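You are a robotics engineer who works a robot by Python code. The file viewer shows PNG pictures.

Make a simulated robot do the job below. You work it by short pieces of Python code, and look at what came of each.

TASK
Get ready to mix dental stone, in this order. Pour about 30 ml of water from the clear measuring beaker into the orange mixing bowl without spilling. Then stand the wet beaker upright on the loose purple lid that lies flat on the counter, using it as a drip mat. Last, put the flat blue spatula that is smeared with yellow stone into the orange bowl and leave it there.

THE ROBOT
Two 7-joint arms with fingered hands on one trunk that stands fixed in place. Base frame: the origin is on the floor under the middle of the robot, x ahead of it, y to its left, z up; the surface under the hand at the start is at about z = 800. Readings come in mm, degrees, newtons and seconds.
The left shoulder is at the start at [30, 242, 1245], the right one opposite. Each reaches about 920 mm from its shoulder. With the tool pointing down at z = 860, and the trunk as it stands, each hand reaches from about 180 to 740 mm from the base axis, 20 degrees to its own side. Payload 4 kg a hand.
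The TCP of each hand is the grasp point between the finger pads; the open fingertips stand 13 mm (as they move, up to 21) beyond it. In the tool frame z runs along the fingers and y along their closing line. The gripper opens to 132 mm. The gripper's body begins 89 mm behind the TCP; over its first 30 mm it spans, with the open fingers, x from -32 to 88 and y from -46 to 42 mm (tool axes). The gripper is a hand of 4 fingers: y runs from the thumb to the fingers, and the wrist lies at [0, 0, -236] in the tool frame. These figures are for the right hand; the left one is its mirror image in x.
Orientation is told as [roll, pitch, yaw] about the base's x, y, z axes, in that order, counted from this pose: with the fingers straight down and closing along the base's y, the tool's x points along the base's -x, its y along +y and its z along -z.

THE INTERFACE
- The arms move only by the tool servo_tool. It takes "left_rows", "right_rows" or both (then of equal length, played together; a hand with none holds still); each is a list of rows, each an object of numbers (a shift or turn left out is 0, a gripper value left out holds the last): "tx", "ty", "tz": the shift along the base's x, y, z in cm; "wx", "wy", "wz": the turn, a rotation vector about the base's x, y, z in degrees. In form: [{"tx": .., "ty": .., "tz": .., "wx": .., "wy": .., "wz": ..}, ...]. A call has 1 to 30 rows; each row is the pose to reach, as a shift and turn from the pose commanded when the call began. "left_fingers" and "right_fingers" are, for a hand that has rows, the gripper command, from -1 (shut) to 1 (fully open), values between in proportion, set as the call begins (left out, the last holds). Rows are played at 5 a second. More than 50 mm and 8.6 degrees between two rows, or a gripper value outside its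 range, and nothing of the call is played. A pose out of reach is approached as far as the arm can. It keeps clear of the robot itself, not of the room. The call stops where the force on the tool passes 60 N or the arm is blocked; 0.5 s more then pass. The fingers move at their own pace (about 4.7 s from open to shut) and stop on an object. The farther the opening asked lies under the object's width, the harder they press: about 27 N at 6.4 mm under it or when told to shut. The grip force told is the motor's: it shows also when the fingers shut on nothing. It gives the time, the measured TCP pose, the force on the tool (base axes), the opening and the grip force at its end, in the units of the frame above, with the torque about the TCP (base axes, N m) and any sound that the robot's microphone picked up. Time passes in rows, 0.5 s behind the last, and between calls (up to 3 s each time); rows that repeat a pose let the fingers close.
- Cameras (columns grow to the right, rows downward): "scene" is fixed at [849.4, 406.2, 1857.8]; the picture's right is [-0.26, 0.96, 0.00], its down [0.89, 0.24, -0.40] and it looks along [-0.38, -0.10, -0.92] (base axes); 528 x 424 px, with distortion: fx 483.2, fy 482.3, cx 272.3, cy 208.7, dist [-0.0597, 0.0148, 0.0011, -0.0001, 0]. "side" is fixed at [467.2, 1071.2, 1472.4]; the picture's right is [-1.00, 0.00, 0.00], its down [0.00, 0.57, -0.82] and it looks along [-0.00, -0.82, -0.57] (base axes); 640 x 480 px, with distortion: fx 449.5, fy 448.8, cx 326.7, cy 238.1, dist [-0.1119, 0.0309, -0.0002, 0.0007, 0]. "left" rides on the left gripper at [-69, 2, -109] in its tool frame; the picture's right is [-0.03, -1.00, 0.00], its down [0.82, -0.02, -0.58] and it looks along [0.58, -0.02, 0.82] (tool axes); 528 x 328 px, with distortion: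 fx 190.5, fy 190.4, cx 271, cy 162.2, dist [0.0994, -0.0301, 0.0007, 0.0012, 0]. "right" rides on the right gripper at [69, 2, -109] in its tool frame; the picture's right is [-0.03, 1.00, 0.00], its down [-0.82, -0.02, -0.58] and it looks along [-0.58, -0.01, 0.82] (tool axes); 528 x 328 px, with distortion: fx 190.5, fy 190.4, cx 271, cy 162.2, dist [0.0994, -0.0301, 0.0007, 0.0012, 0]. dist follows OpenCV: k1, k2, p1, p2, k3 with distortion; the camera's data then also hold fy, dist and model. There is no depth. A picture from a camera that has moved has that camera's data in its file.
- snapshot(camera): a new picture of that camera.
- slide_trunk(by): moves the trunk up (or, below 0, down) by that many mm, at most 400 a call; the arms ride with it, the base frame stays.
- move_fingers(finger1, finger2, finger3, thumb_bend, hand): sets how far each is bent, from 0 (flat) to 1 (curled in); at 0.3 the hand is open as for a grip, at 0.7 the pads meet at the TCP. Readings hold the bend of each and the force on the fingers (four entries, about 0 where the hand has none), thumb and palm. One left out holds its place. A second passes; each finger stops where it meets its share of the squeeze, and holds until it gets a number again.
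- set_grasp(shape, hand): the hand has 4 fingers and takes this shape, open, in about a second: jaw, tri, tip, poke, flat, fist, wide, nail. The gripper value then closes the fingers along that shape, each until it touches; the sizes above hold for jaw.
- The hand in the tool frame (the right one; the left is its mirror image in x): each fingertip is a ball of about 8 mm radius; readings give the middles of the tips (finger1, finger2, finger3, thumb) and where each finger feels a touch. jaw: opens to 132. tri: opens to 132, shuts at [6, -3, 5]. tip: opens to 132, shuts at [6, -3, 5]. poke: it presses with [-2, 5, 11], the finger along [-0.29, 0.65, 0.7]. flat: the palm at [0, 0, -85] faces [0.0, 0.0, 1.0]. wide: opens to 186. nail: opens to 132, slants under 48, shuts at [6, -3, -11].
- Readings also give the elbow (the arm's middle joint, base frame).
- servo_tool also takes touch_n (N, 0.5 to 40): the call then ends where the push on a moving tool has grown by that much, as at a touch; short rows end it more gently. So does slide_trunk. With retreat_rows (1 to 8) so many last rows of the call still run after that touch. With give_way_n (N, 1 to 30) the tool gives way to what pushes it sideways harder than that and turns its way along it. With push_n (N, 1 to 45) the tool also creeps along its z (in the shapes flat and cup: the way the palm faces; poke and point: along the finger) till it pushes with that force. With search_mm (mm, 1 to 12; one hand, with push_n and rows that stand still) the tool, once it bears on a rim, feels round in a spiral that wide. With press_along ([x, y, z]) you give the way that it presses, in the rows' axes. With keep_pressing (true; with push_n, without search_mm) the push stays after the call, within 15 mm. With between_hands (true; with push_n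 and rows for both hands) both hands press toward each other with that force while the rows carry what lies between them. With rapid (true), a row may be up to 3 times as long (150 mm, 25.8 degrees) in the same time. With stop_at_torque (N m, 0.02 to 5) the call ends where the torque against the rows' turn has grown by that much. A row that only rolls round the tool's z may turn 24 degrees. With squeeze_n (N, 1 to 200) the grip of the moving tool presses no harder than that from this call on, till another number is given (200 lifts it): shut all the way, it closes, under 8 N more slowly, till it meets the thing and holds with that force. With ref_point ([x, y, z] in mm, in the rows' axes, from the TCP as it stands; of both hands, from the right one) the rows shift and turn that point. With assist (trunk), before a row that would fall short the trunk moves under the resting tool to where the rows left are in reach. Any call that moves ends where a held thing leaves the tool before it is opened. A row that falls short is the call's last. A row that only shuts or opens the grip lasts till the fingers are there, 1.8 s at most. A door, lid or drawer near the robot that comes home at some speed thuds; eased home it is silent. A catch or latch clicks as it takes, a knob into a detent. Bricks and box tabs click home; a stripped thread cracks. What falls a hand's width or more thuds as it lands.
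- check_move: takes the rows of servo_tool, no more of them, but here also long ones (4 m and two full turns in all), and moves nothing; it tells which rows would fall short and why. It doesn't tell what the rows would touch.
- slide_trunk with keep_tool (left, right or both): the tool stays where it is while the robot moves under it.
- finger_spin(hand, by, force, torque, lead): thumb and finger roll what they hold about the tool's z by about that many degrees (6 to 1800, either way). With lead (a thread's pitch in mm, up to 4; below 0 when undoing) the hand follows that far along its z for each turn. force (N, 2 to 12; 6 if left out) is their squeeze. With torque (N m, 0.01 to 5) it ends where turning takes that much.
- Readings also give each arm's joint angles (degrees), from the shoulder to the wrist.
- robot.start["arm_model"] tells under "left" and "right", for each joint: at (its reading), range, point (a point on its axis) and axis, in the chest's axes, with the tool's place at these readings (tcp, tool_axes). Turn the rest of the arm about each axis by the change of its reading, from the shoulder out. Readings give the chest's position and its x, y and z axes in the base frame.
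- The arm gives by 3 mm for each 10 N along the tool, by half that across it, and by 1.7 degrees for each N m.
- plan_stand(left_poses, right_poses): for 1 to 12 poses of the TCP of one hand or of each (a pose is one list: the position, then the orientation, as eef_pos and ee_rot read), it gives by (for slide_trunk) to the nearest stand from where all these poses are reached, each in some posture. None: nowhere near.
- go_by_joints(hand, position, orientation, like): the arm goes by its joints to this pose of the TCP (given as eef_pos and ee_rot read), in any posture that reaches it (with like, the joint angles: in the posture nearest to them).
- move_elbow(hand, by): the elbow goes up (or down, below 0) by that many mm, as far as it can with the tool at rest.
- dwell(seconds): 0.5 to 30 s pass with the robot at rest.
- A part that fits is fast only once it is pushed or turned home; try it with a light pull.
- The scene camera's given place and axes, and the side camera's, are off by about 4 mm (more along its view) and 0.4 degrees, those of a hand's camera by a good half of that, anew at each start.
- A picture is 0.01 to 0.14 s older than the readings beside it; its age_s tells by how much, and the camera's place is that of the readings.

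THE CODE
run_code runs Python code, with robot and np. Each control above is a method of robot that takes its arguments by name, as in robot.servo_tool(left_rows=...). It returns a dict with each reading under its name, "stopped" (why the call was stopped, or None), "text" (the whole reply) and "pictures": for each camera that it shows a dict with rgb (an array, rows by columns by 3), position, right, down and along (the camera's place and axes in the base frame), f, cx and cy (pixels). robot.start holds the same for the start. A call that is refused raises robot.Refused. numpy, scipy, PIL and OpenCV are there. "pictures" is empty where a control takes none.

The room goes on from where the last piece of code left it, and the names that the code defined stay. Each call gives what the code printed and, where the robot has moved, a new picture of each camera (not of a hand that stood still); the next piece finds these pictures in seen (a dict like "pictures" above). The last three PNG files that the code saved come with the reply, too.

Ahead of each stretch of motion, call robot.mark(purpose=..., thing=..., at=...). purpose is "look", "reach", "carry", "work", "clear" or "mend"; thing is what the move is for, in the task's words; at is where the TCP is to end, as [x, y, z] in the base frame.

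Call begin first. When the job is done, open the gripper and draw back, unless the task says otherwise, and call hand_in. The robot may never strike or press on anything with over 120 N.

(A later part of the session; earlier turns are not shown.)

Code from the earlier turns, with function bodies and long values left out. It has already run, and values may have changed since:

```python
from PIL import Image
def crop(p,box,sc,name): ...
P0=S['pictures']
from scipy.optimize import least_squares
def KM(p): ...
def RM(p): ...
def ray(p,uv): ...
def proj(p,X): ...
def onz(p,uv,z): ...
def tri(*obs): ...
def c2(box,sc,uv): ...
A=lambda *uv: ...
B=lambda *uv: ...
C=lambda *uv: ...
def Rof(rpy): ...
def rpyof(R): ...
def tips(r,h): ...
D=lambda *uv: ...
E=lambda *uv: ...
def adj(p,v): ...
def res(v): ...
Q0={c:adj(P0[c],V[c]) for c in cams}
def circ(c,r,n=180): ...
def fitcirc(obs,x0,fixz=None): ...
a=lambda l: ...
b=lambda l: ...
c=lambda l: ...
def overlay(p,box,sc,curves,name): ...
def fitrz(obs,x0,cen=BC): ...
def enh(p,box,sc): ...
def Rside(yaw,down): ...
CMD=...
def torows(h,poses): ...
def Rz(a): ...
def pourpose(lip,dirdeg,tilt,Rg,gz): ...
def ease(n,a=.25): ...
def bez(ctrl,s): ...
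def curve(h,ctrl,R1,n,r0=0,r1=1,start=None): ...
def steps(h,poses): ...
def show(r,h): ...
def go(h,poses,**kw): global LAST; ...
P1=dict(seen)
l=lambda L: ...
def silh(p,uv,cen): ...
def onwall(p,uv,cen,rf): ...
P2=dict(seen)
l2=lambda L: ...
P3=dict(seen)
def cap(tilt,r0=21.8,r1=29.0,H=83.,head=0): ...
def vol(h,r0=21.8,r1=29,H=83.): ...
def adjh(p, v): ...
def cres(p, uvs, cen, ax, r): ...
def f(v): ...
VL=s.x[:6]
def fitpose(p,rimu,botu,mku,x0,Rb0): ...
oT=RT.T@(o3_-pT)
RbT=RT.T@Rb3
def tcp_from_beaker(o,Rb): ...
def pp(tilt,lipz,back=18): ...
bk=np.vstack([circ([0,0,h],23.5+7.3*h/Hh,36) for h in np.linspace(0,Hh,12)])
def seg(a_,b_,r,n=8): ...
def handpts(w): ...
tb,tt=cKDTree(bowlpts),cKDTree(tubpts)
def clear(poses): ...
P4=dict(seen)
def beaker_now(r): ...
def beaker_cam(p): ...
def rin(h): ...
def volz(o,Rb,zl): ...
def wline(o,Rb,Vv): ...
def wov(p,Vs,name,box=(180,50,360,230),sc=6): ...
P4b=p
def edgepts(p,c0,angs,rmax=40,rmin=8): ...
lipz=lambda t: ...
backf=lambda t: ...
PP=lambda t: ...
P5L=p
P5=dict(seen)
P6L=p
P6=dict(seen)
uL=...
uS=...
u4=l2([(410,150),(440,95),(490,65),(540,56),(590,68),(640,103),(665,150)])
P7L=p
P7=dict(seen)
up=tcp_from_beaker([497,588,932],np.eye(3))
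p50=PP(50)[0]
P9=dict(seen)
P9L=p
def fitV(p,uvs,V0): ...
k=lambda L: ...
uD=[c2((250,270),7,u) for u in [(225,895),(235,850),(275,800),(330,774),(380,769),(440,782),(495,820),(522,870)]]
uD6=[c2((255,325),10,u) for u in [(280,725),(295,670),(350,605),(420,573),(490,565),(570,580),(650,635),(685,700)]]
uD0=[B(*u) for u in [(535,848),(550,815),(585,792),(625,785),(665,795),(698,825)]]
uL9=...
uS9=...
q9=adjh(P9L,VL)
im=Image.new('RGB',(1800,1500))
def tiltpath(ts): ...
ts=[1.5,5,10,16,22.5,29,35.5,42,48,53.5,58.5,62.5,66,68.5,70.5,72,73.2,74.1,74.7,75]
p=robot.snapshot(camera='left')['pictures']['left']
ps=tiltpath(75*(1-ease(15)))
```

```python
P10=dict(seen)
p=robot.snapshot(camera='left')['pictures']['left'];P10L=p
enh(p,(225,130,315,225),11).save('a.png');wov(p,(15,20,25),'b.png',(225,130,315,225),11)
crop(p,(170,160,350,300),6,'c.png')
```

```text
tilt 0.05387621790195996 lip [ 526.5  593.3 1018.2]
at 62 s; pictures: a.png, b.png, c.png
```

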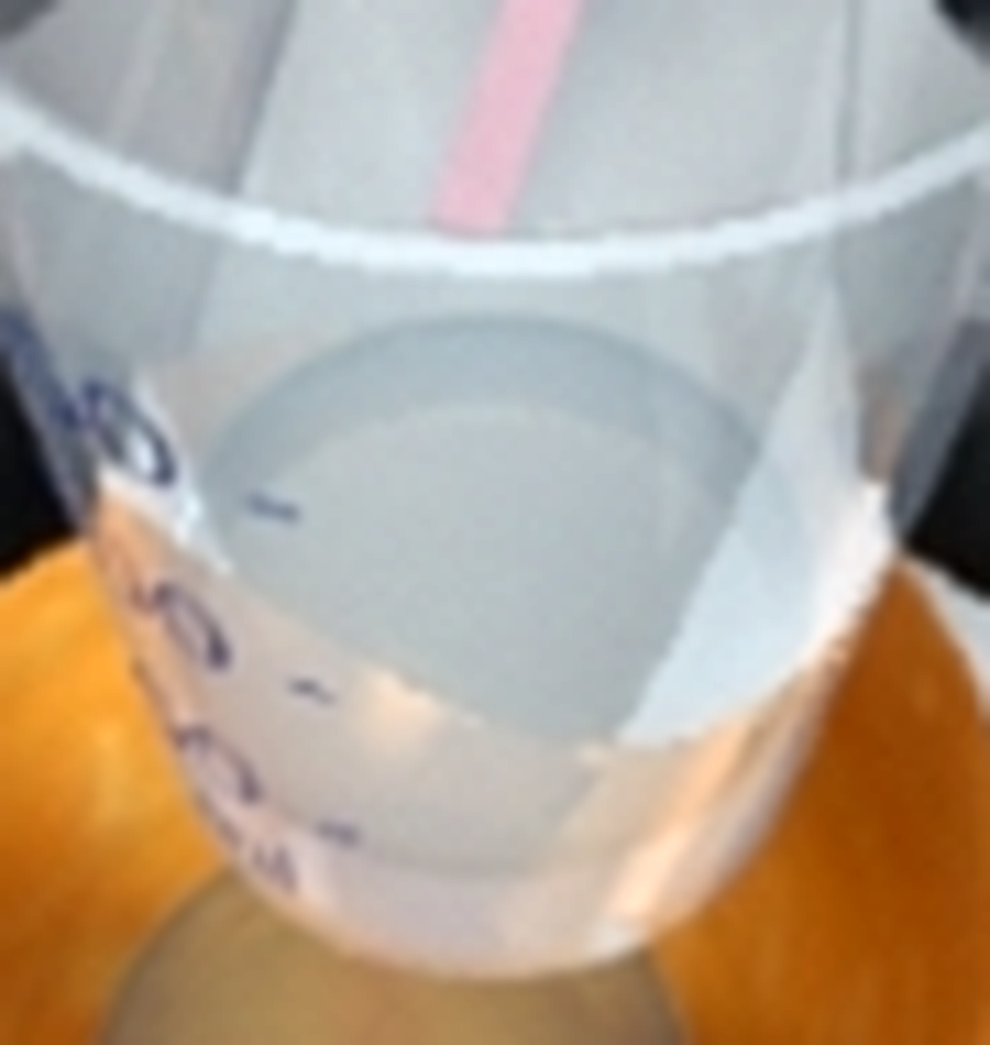

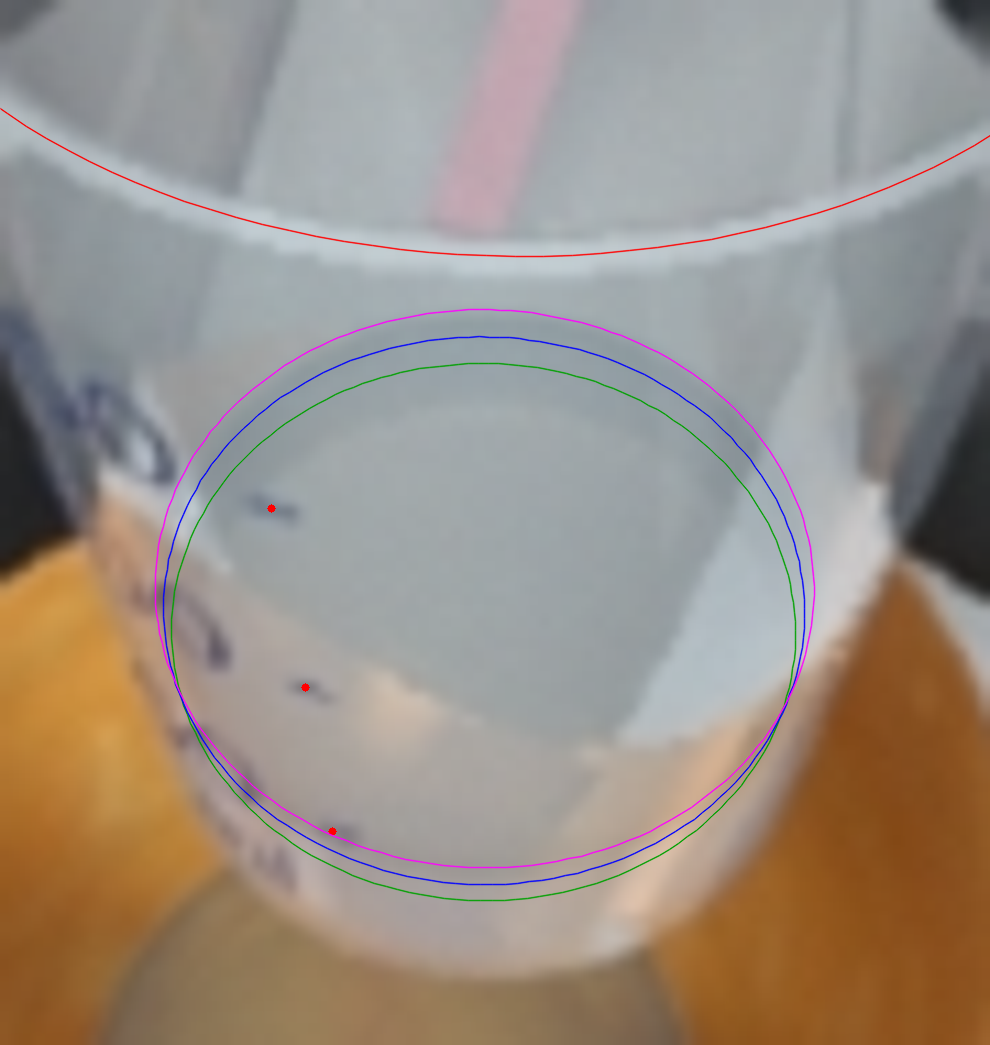

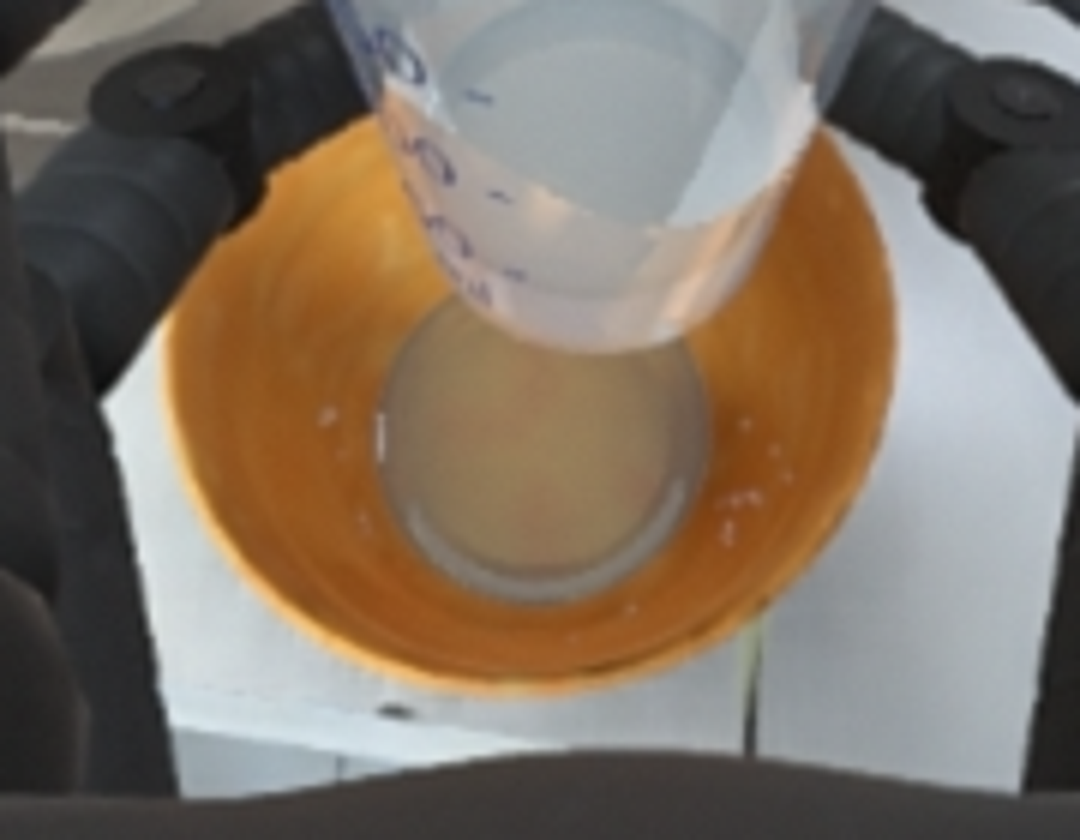

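```python
def floorh(p,uv,zl,n):
    q,o,Rb=beaker_cam(p);d=ray(q,uv);X=onz(q,uv,zl)
    h_=d[:2]/n;d2=np.r_[h_,-np.sqrt(1-h_@h_)];t=np.arange(0,80,.02);Y=(X+t[:,None]*d2-o)@Rb
    i=np.argmax(np.hypot(Y[:,0],Y[:,1])>rin(Y[:,2]));return round(Y[i,2],1)
for n in (1,1.2,1.33,1.45):
    o1_=beaker_cam(P3['left'])[1];o2_=beaker_cam(P10L)[1]
    q,o4,Rb4=beaker_cam(P4b);q,o7,Rb7=beaker_cam(P7L)
    print(n,floorh(P3['left'],k([(490,368)])[0],o1_[2]+31.8,n),floorh(P10L,k([(490,402)])[0],o2_[2]+17,n),
      floorh(P4b,c2((225,105),10,(450,680)),wline(o4,Rb4,44)[1],n),floorh(P7L,c2((160,0),5,(548,870)),wline(o7,Rb7,15)[1],n))
# where the tilted water meets the floor
for p,Vv,uv in ((P6L,21,c2((160,0),5,(548,950))),(P7L,15,c2((160,0),5,(548,935)))):
    q,o,Rb=beaker_cam(p)
    print([( dV,((onz(q,uv,wline(o,Rb,Vv+dV)[1])-o)@Rb).round(1).tolist()) for dV in (0,3,6,9)])
im=Image.new('RGB',(1800,1300))
im.paste(enh(P7L,(225,85,315,225),9),(0,0));im.paste(enh(P7['side'],(305,320,385,380),11),(900,0));im.paste(enh(P10['side'],(275,285,340,365),9),(900,600));im.save('a.png')
```

```text
1 11.2 7.2 -1.6 -3.2
1.2 5.4 4.6 0.6 0.3
1.33 2.0 3.1 1.6 1.6
1.45 -1.0 1.8 2.4 2.5
[(0, [2.4, -0.3, -0.0]), (3, [1.8, -0.4, 1.1]), (6, [1.1, -0.5, 2.2]), (9, [0.5, -0.6, 3.2])]
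[(0, [5.4, 0.1, -0.1]), (3, [4.6, 0.0, 1.2]), (6, [3.9, -0.1, 2.4]), (9, [3.2, -0.2, 3.5])]
at 62 s; pictures: a.png
```

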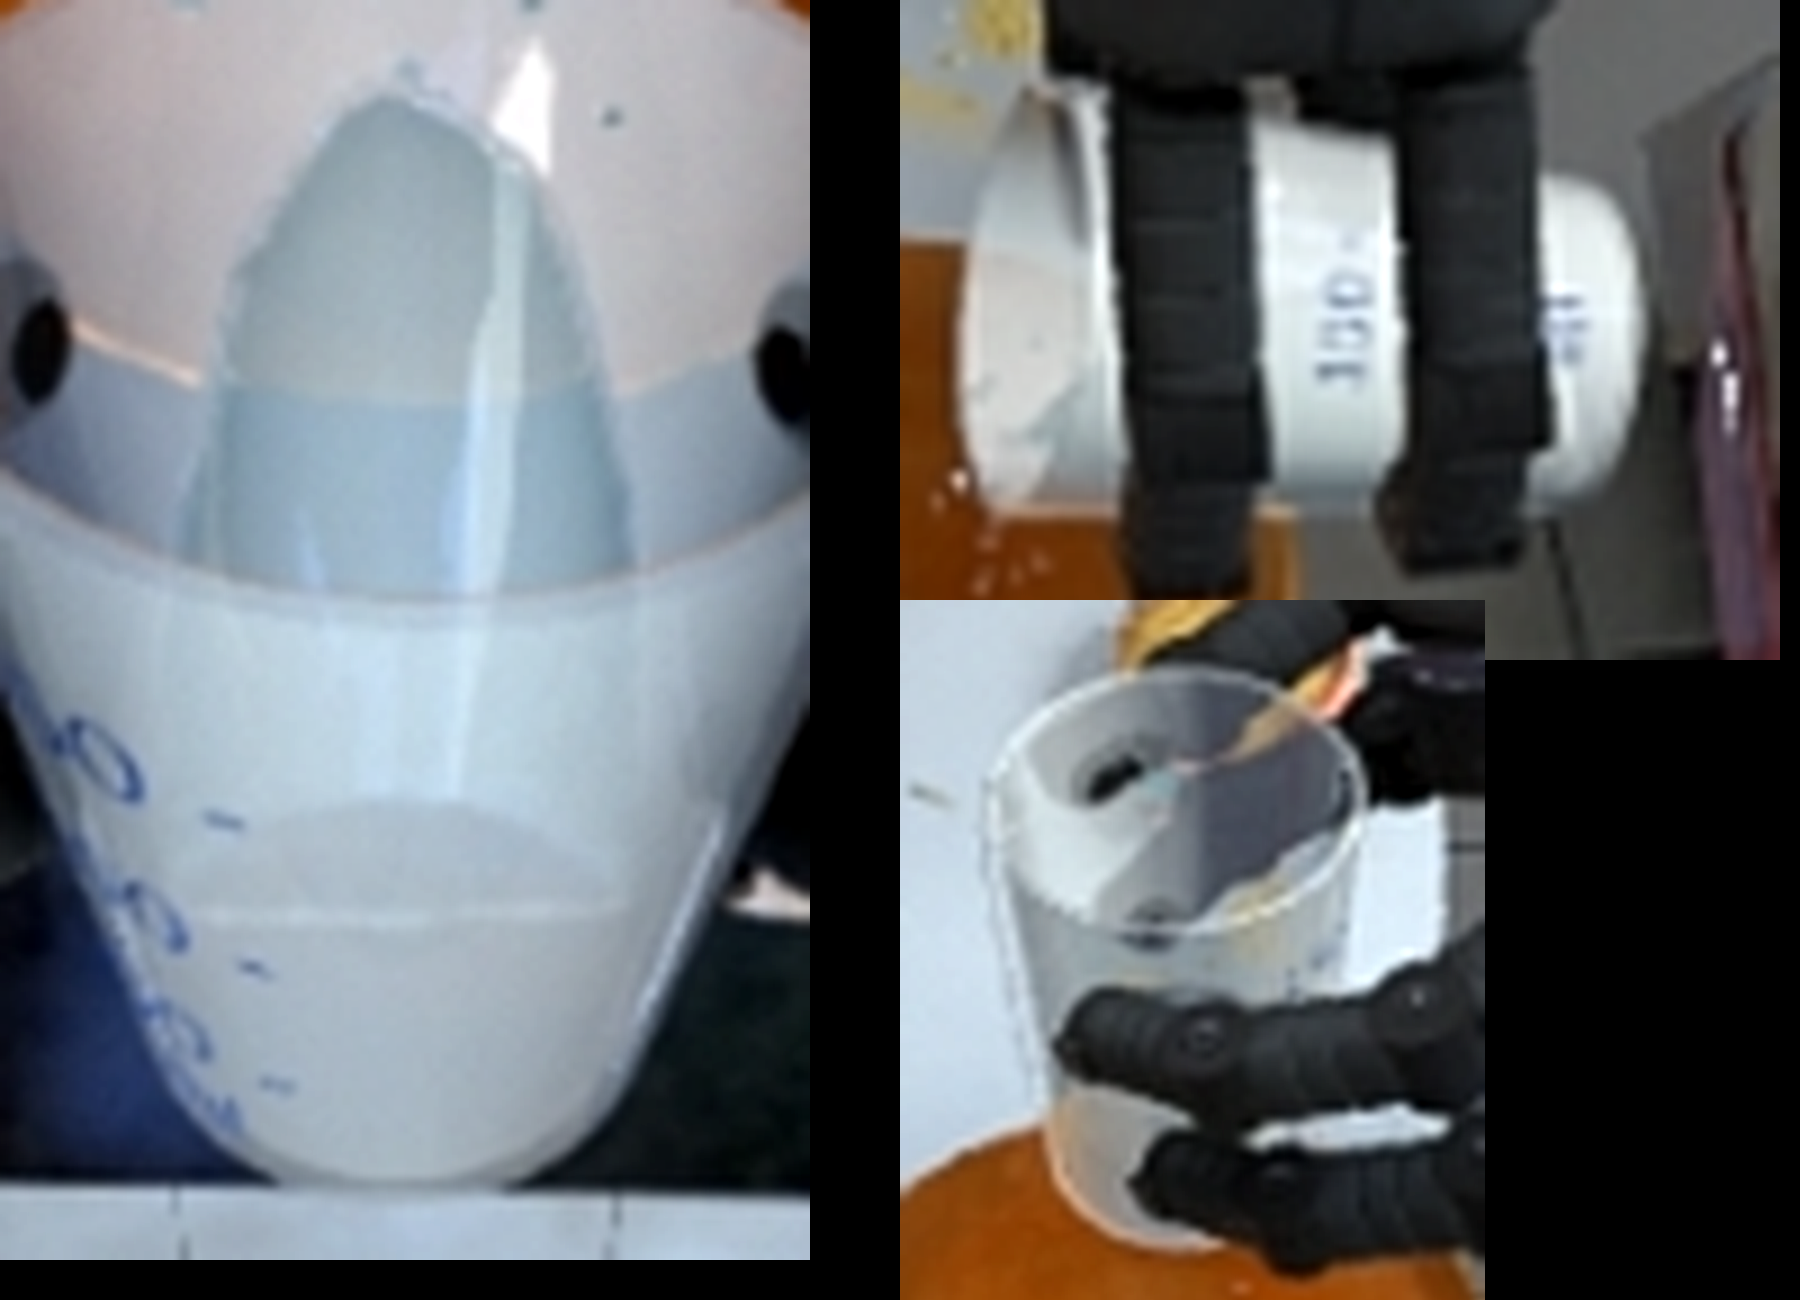

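```python
def lipprof(p):
    g=p['rgb'].astype(float);d=(g[...,1]+g[...,2])/2-g[...,0]
    return np.array([np.convolve(d[y,255:287],np.ones(4)/4,'valid').max() for y in range(69,96)]).round().astype(int)
for n,p in(('flow',P5L),('flow2',P5['left']),('still',P6L),('drip',P7L),('dry',P4b)):print(n,lipprof(p))
def poolw(p):
    q=adjh(p,VL);out=[]
    from scipy.ndimage import map_coordinates as mc
    g=p['rgb'].astype(float);d=(g[...,0]-g[...,2])/(g.sum(2)+1)
    for an in np.radians(np.r_[np.arange(80,281,10)]):
        t=np.arange(32,44,.1);U=proj(q,np.c_[507.1+t*np.cos(an),600+t*np.sin(an),np.full(len(t),813.7)]);v=mc(d,[U[:,1],U[:,0]],order=1);m=(v[:15].mean()+v[-15:].mean())/2;out.append(t[np.argmax(v>m)])
    out=np.array(out);return round((out[:3].mean()+out[-3:].mean())/2,2)
print(poolw(P9L),poolw(P10L))
```

```text
flow [ -2 -10 -13  -9  -9  -7   0   8  14  18  19  21  24  25  25  23  20  18
  18  18  17  18  18  18  18  17  17]
flow2 [ 3  2  2  2  1  2  6 10 10 15 18 21 21 22 22 22 21 21 21 20 20 19 19 18
 18 18 18]
still [-25 -24 -16  -9  -6  -6  -4   1   4   4   6   9  10  10   8   9  13  15
  17  19  20  20  19  18  18  17  17]
drip [-35 -36 -38 -39 -32 -18  -3   6  12  14  14  16  17  15  11  12  12  10
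   6   4   5   7  11  14  14  14  14]
dry [-74 -75 -76 -77 -76 -66 -44 -20  -4   5   9  10  10  10  10  10  10  10
  10  11  12  12  12  12  10  11  10]
38.3 38.58
at 62 s; pictures: none, as the robot has not moved
```

```python
ts=[1.5,5,10,16,22.5,29,35.5,42,48,54,59,63.5,67,70,72.2,73.9,75.2,76.1,76.5]
ps=tiltpath(ts)
robot.mark(purpose='work',thing='pour the last 4 ml of water into the orange mixing bowl',at=list(map(float,ps[-1][0])))
r=go('left',ps)
shots=[];flow=False
for i in range(3):
    p=robot.snapshot(camera='left')['pictures']['left'];shots.append(p);pr=lipprof(p);print(pr)
    if pr[10:17].min()>=14: flow=True
    d_=robot.dwell(seconds=.5);print(d_['t'])
    if flow:break
shots.append(robot.snapshot(camera='left')['pictures']['left'])
if flow:
    robot.mark(purpose='work',thing='end the pour: right the clear measuring beaker',at=list(map(float,up[0])))
    r11=go('left',tiltpath(76.5*(1-ease(15))))
im=Image.new('RGB',(450*len(shots),690))
for i,p in enumerate(shots): im.paste(crop(p,(195,0,345,230),3,'a.png'),(450*i,0))
im.save('a.png');print(flow)
```

```text
stopped None t 66.1
left_eef_pos: [449.5, 592.2, 926.9]
left_ee_rot: [-0.3, 2.7, 8.0]
left_ft_force: [0.2, -0.6, -0.7]
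left_wrist_torque: [0.01, 0.02, 0.02]
left_width: 47.2
left_gripper_force: 9.7
left_shape: jaw
left_bend: [0.55, 0.56, 0.56, 0.56]
left_finger forces: [7.6, 9.9, 8.6, 0.0, 9.1, 0.0]
left_fingertips: [[-18.2, 32.5, 5.4], [17.3, 32.2, 4.7], [17.8, -30.0, 5.0], [-18.1, -31.2, 5.7]]
left_touch: [[-18.7, 27.7, 2.9], [17.6, 26.5, 4.8], [17.7, -25.9, 6.2], [-18.1, -28.1, -1.0]]
left_joint angles: [32.1, 63.6, -16.3, 79.9, -115.1, 103.6, -83.9]
left_elbow: [137.9, 554.5, 1114.8]
left joints allow a turn about the tool's z of: [90.0, -260.0]
trunk travel left (down, up): [-471.0, 285.0]
chest position: [12.0, -0.2, 1244.2]
cmd [450.2 591.8 925.2] [-0.1  2.8  7.9]
[  3   7   5  -3 -17 -24 -12   1   9  14  14  14  16  18  20  20  19  20
  19  19  18  18  19  20  19  18  18]
66.9
stopped None t 70.5
left_eef_pos: [503.5, 589.1, 980.9]
left_ee_rot: [-0.8, -73.6, 8.6]
left_ft_force: [0.5, -0.5, -1.4]
left_wrist_torque: [0.01, -0.02, 0.01]
left_width: 47.2
left_gripper_force: 10.0
left_shape: jaw
left_bend: [0.55, 0.56, 0.56, 0.56]
left_finger forces: [7.6, 9.9, 8.6, 0.0, 9.1, 0.1]
left_fingertips: [[-18.2, 32.5, 5.4], [17.3, 32.2, 4.7], [17.8, -30.0, 5.0], [-18.1, -31.2, 5.7]]
left_touch: [[-17.2, 27.4, 2.5], [18.2, 25.6, 4.2], [18.1, -25.1, 4.5], [-18.4, -27.8, -2.3]]
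left_joint angles: [-17.0, 38.6, 31.5, 108.7, -129.5, 31.8, -96.0]
left_elbow: [-35.3, 475.9, 983.2]
left joints allow a turn about the tool's z of: [130.0, -350.0]
trunk travel left (down, up): [-471.0, 285.0]
chest position: [11.9, -0.2, 1243.8]
cmd [502.3 588.2 978.8] [  0.2 -73.7   7.7]
True
at 71 s; pictures: scene, side, a.png
```

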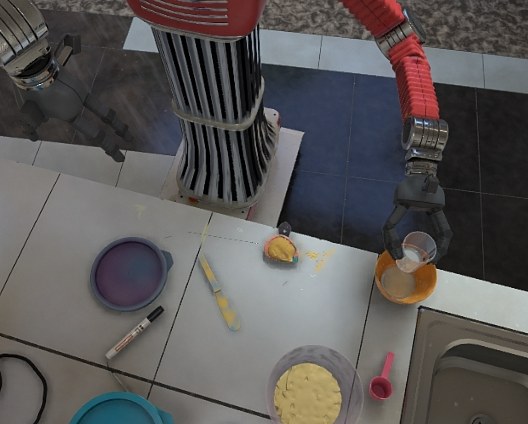

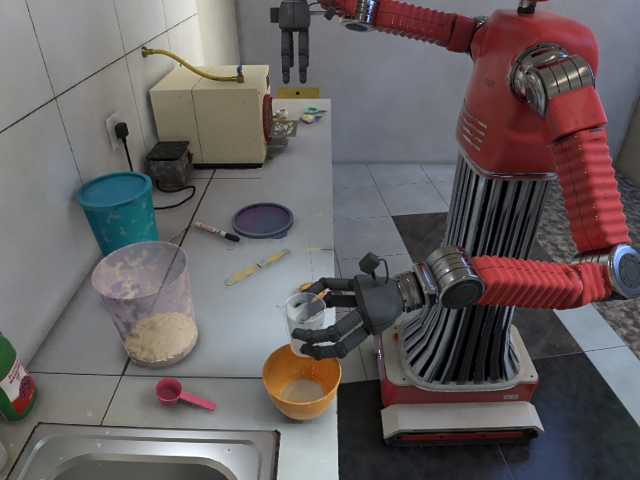

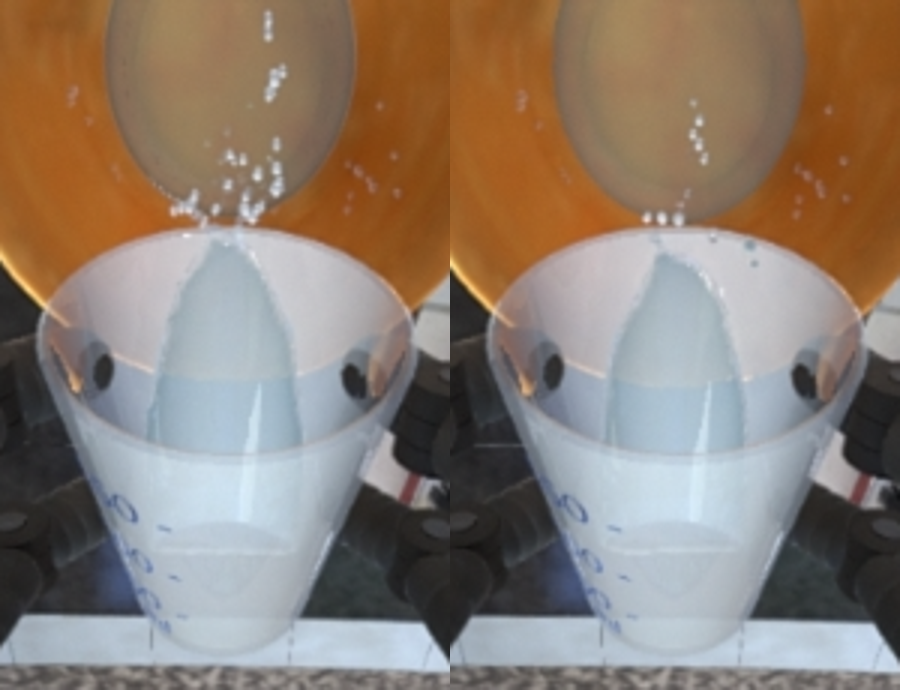

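```python
P11=dict(seen)
p=robot.snapshot(camera='left')['pictures']['left'];P11L=p
enh(p,(225,130,315,225),11).save('a.png');wov(p,(15,20,25),'b.png',(225,130,315,225),11)
crop(p,(170,160,350,300),6,'c.png');print(poolw(p))
```

```text
tilt 0.32769866674914194 lip [ 530.   594.1 1017.5]
38.78
at 71 s; pictures: a.png, b.png, c.png
```

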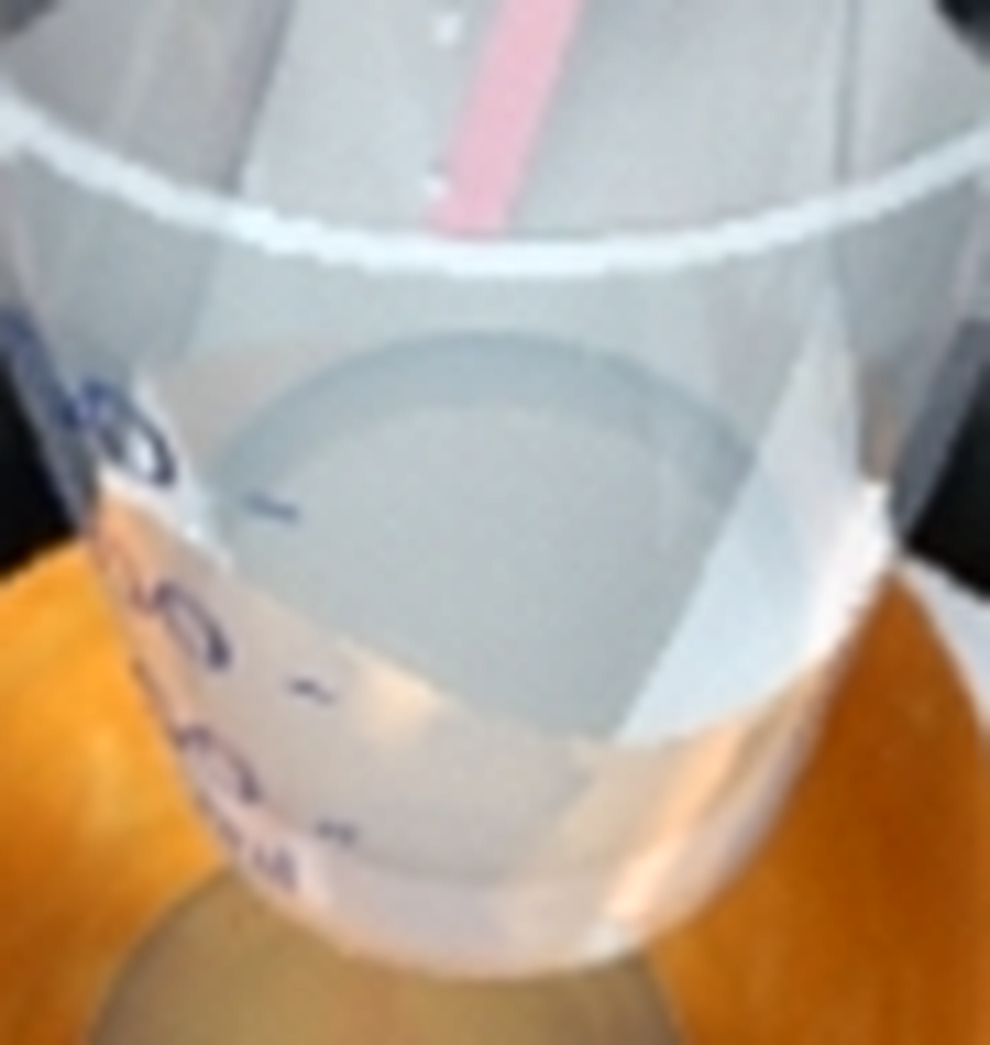

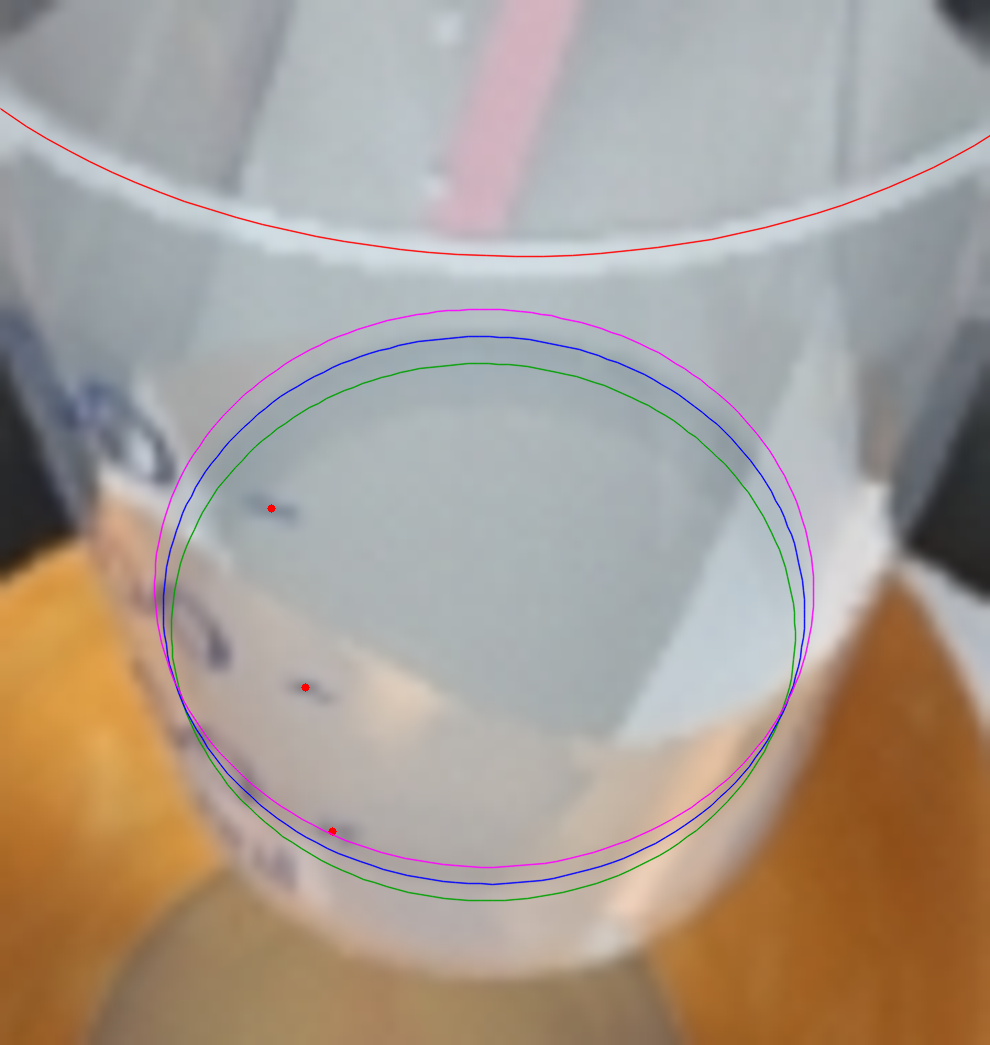

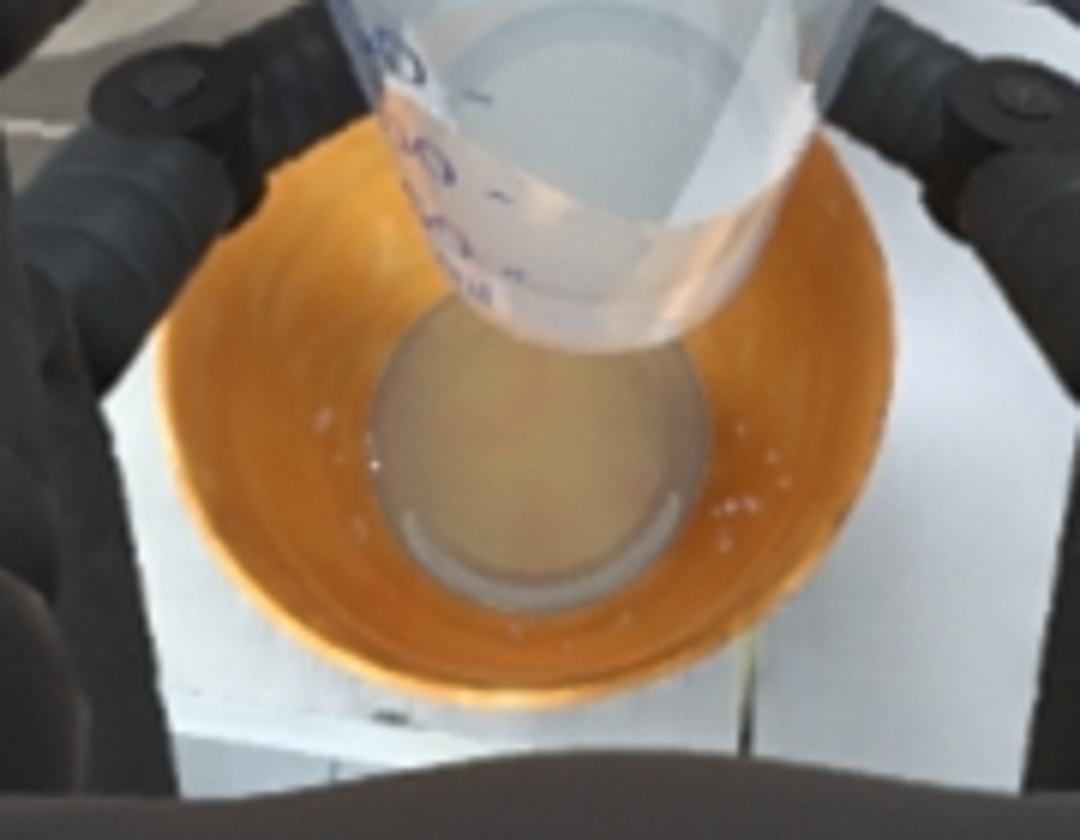

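```python
LID=np.array([644.,16.])
pl_end,Rl=tcp_from_beaker([*LID,818],Rz(-33))
ps=curve('left',[[545,420,990],[635,60,975],pl_end+[0,0,60],pl_end],Rl,24,0,.9);print(steps('left',ps),rpyof(Rl));clear(ps[:12:2])
ck=robot.check_move(left_rows=torows('left',ps))['text'];print(ck)
if ck.startswith('every'):
    robot.mark(purpose='carry',thing='wet beaker onto the loose purple lid',at=list(map(float,pl_end-[0,0,13])))
    r12=go('left',ps)
```

```text
(np.float64(52.5640593122739), np.float64(2.0370370370370443)) [  0.2 -73.7 -25.3]
[503.1 585.  979. ] tilt 0 beaker-bowl 51 hand-bowl 66 beaker-tub 207 low 932
[509.9 558.2 980.4] tilt 0 beaker-bowl 47 hand-bowl 66 beaker-tub 192 low 934
[525.2 497.7 981.8] tilt 0 beaker-bowl 51 hand-bowl 67 beaker-tub 164 low 935
[549.4 401.9 980.7] tilt 0 beaker-bowl 123 hand-bowl 110 beaker-tub 145 low 934
[574.8 301.1 975.3] tilt 0 beaker-bowl 221 hand-bowl 187 beaker-tub 164 low 929
[598.2 208.9 965.8] tilt 0 beaker-bowl 314 hand-bowl 270 beaker-tub 210 low 919
left hand would fall short: row 11, 12, 13, 14, 15, 16, 17, 18, 19, 20, 21, 22, 23, 24 (row 11: the arm would meet the robot's body; short by 19.0 mm and 1.0 degrees; another posture of the arm reaches the last pose; with assist the robot looks for a place from which the rows are in reach)
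left fingertips at the last pose, as now bent (base frame): [[671.0, 39.0, 882.0], [662.0, 43.0, 847.0], [635.0, -13.0, 847.0], [644.0, -18.0, 882.0]]
at 71 s; pictures: scene, side
```

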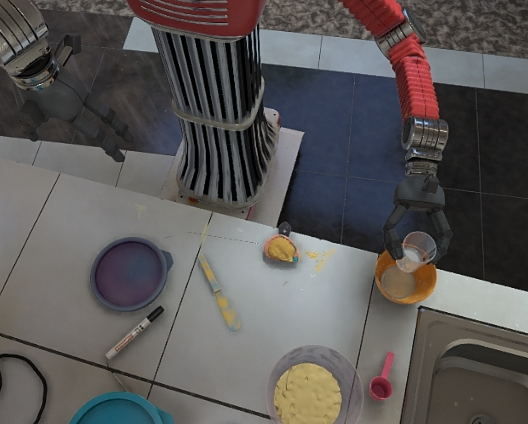

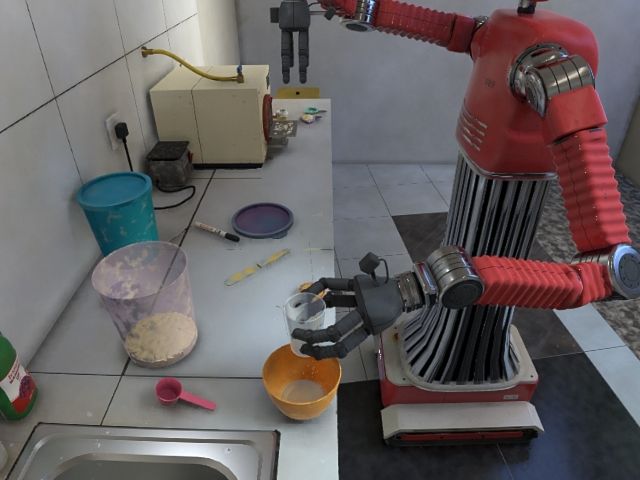

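```python
cands={}
for dy in (-33,-45,-55):
  for c1,c2_,r1 in (([600,430,985],[635,60,950],.9),([600,430,985],[635,60,950],.65),([650,480,985],[635,150,930],.9)):
    e,Rl=tcp_from_beaker([*LID,818],Rz(dy))
    ps=curve('left',[c1,c2_,e+[0,0,60],e],Rl,28,0,r1)
    ck=robot.check_move(left_rows=torows('left',ps))['text'].split('\n')[0]
    mt=min(tt.query(p+R@oT+bk@(R@RbT).T)[0].min() for p,R in ps)
    cands[(dy,c1[0],r1)]=ps;print(dy,c1,r1,np.round(steps('left',ps)),round(mt),ck[:230])
```

```text
-33 [600, 430, 985] 0.9 [45.  2.] 122 left hand would fall short: row 13, 14, 15, 16, 17, 18, 19, 20, 21, 22, 23, 24, 25, 26, 27, 28 (row 13: the arm would meet the robot's body; short by 10.0 mm and 0.0 degrees; another posture of the arm reaches the last pose; with 
-33 [600, 430, 985] 0.65 [45.  2.] 122 every row is in reach
-33 [650, 480, 985] 0.9 [41.  2.] 90 left hand would fall short: row 16, 17, 18, 19, 20, 21 (row 16: the arm would meet the robot's body; short by 4.0 mm and 0.0 degrees; another posture of the arm reaches the last pose; with assist the robot looks for a place from w
-45 [600, 430, 985] 0.9 [45.  2.] 122 every row is in reach
-45 [600, 430, 985] 0.65 [45.  3.] 121 every row is in reach
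-45 [650, 480, 985] 0.9 [41.  2.] 90 every row is in reach
-55 [600, 430, 985] 0.9 [45.  3.] 122 every row is in reach
-55 [600, 430, 985] 0.65 [45.  4.] 121 every row is in reach
-55 [650, 480, 985] 0.9 [41.  3.] 90 every row is in reach
at 71 s; pictures: scene, side
```

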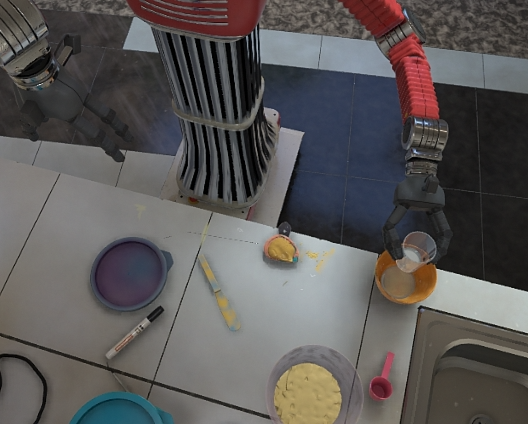

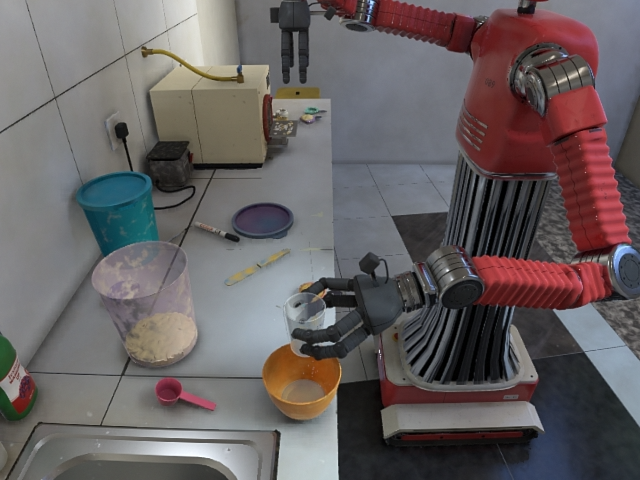

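```python
ps=cands[(-45,600,.65)]
robot.mark(purpose='carry',thing='wet beaker onto the loose purple lid',at=list(map(float,ps[-1][0]-[0,0,13])))
r12=go('left',ps)
```

```text
stopped None t 76.5
left_eef_pos: [647.2, 12.4, 864.9]
left_ee_rot: [-0.4, -73.6, -37.0]
left_ft_force: [-0.9, 0.6, -0.1]
left_wrist_torque: [-0.02, 0.01, -0.01]
left_width: 47.2
left_gripper_force: 10.0
left_shape: jaw
left_bend: [0.55, 0.56, 0.56, 0.56]
left_finger forces: [7.5, 9.9, 8.6, 0.0, 9.0, 0.0]
left_fingertips: [[-18.2, 32.5, 5.4], [17.3, 32.2, 4.7], [17.8, -30.0, 5.0], [-18.1, -31.2, 5.7]]
left_touch: [[-18.3, 26.8, 3.0], [17.9, 26.2, 5.1], [18.6, -24.6, 4.9], [-18.4, -28.3, -1.9]]
left_joint angles: [21.9, 11.2, -30.0, 84.7, -139.4, 24.7, -112.1]
left_elbow: [172.5, 296.5, 923.2]
left joints allow a turn about the tool's z of: [100.0, -70.0]
trunk travel left (down, up): [-471.0, 285.0]
chest position: [12.2, -0.3, 1244.3]
cmd [647.9  12.4 864.8] [  0.2 -73.7 -37.3]
at 77 s; pictures: scene, left, side
```

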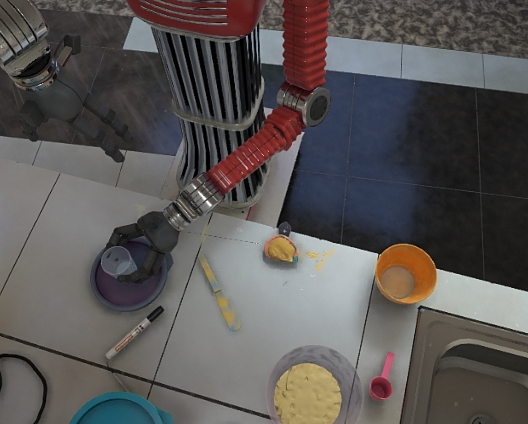

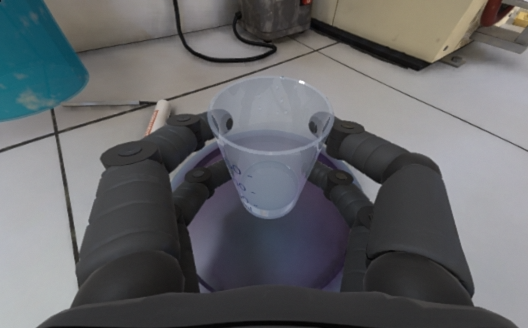

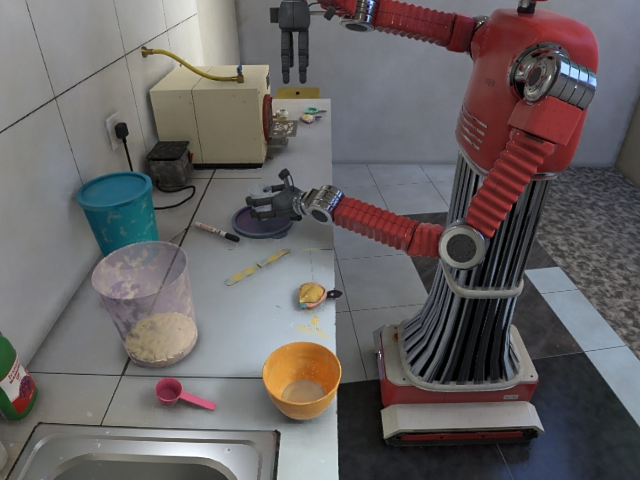

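```python
p0,Rl=CMD['left']
ps=[(p0-[0,0,d],Rl) for d in (2.5,5,7,8.5,10,11,12,13,14,15,16,17,18,19)]
r13=go('left',ps,touch_n=2.5)
print(beaker_now(r13)[0])
```

```text
stopped stopped in row 9 (left hand): the force on the tool changed by as much as was asked; the commanded pose now lies on the row's line, as far along as the tool got t 78.9
left_eef_pos: [648.0, 13.4, 853.8]
left_ee_rot: [-0.2, -73.6, -37.1]
left_ft_force: [0.0, 0.2, 0.2]
left_wrist_torque: [0.01, 0.03, -0.02]
left_width: 47.2
left_gripper_force: 10.6
left_shape: jaw
left_bend: [0.55, 0.56, 0.56, 0.56]
left_finger forces: [7.6, 10.1, 8.6, 0.1, 9.2, 0.1]
left_fingertips: [[-18.2, 32.5, 5.4], [17.3, 32.2, 4.7], [17.8, -30.0, 5.0], [-18.1, -31.2, 5.7]]
left_touch: [[-17.4, 26.3, 3.8], [18.7, 25.5, 4.6], [17.9, -24.9, 4.7], [-17.8, -27.7, -2.2]]
left_joint angles: [22.2, 11.6, -31.1, 83.0, -138.0, 22.8, -113.0]
left_elbow: [174.2, 294.1, 924.5]
left joints allow a turn about the tool's z of: [100.0, -70.0]
trunk travel left (down, up): [-471.0, 284.0]
chest position: [12.0, -0.3, 1244.2]
stopped in row 9 (left hand): the force on the tool changed by as much as was asked; the commanded pose now lies on the row's line, as far along as the tool got
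cmd [648.   13.4 853.8] [ -0.2 -73.6 -37.1]
[644.   16.9 807. ]
at 79 s; pictures: scene, left, side
```

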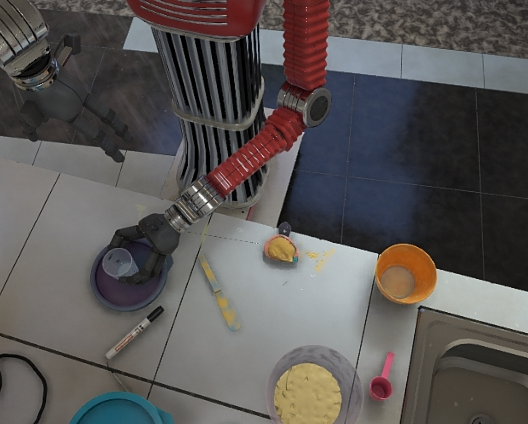

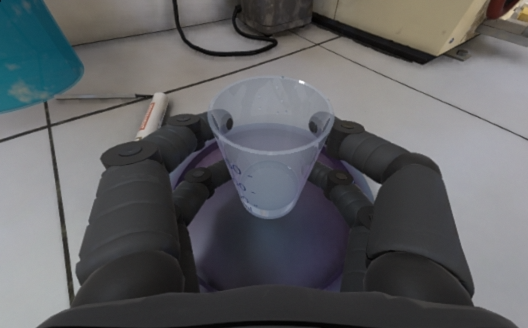

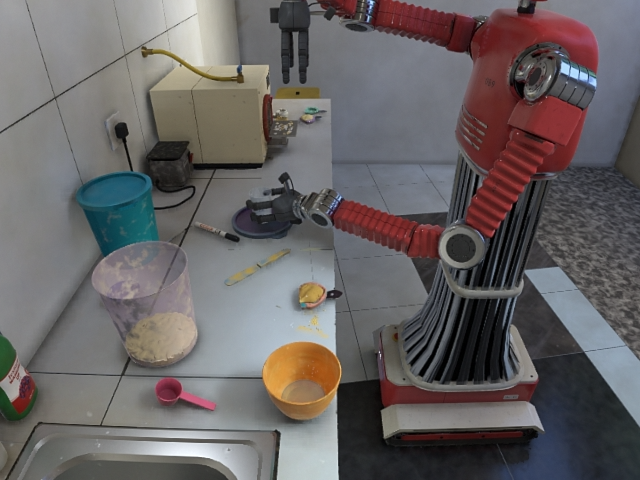

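```python
P13=dict(seen)
im=Image.new('RGB',(1500,1600))
im.paste(crop(P1['left'],(400,115,528,205),10,'a.png'),(0,0));im.paste(crop(P11L,(435,145,528,215),10,'a.png'),(0,900));im.paste(crop(P3['left'],(460,155,528,220),8,'a.png'),(940,900));im.save('a.png')
avg=lambda L:dict(L[0],rgb=np.mean([x['rgb'] for x in L],0).round().astype(np.uint8))
SCa=avg([x['scene'] for x in (P0,P1,P2,P3,P4,P5,P6,P7,P9,P10,P11)]);SDa=avg([x['side'] for x in (P0,P1,P2,P3,P4,P5,P6,P7,P9,P10,P11)])
enh(SCa,(185,245,255,340),12).save('b.png');enh(SDa,(218,240,298,292),16).save('c.png')
```

```text
at 79 s; pictures: a.png, b.png, c.png
```

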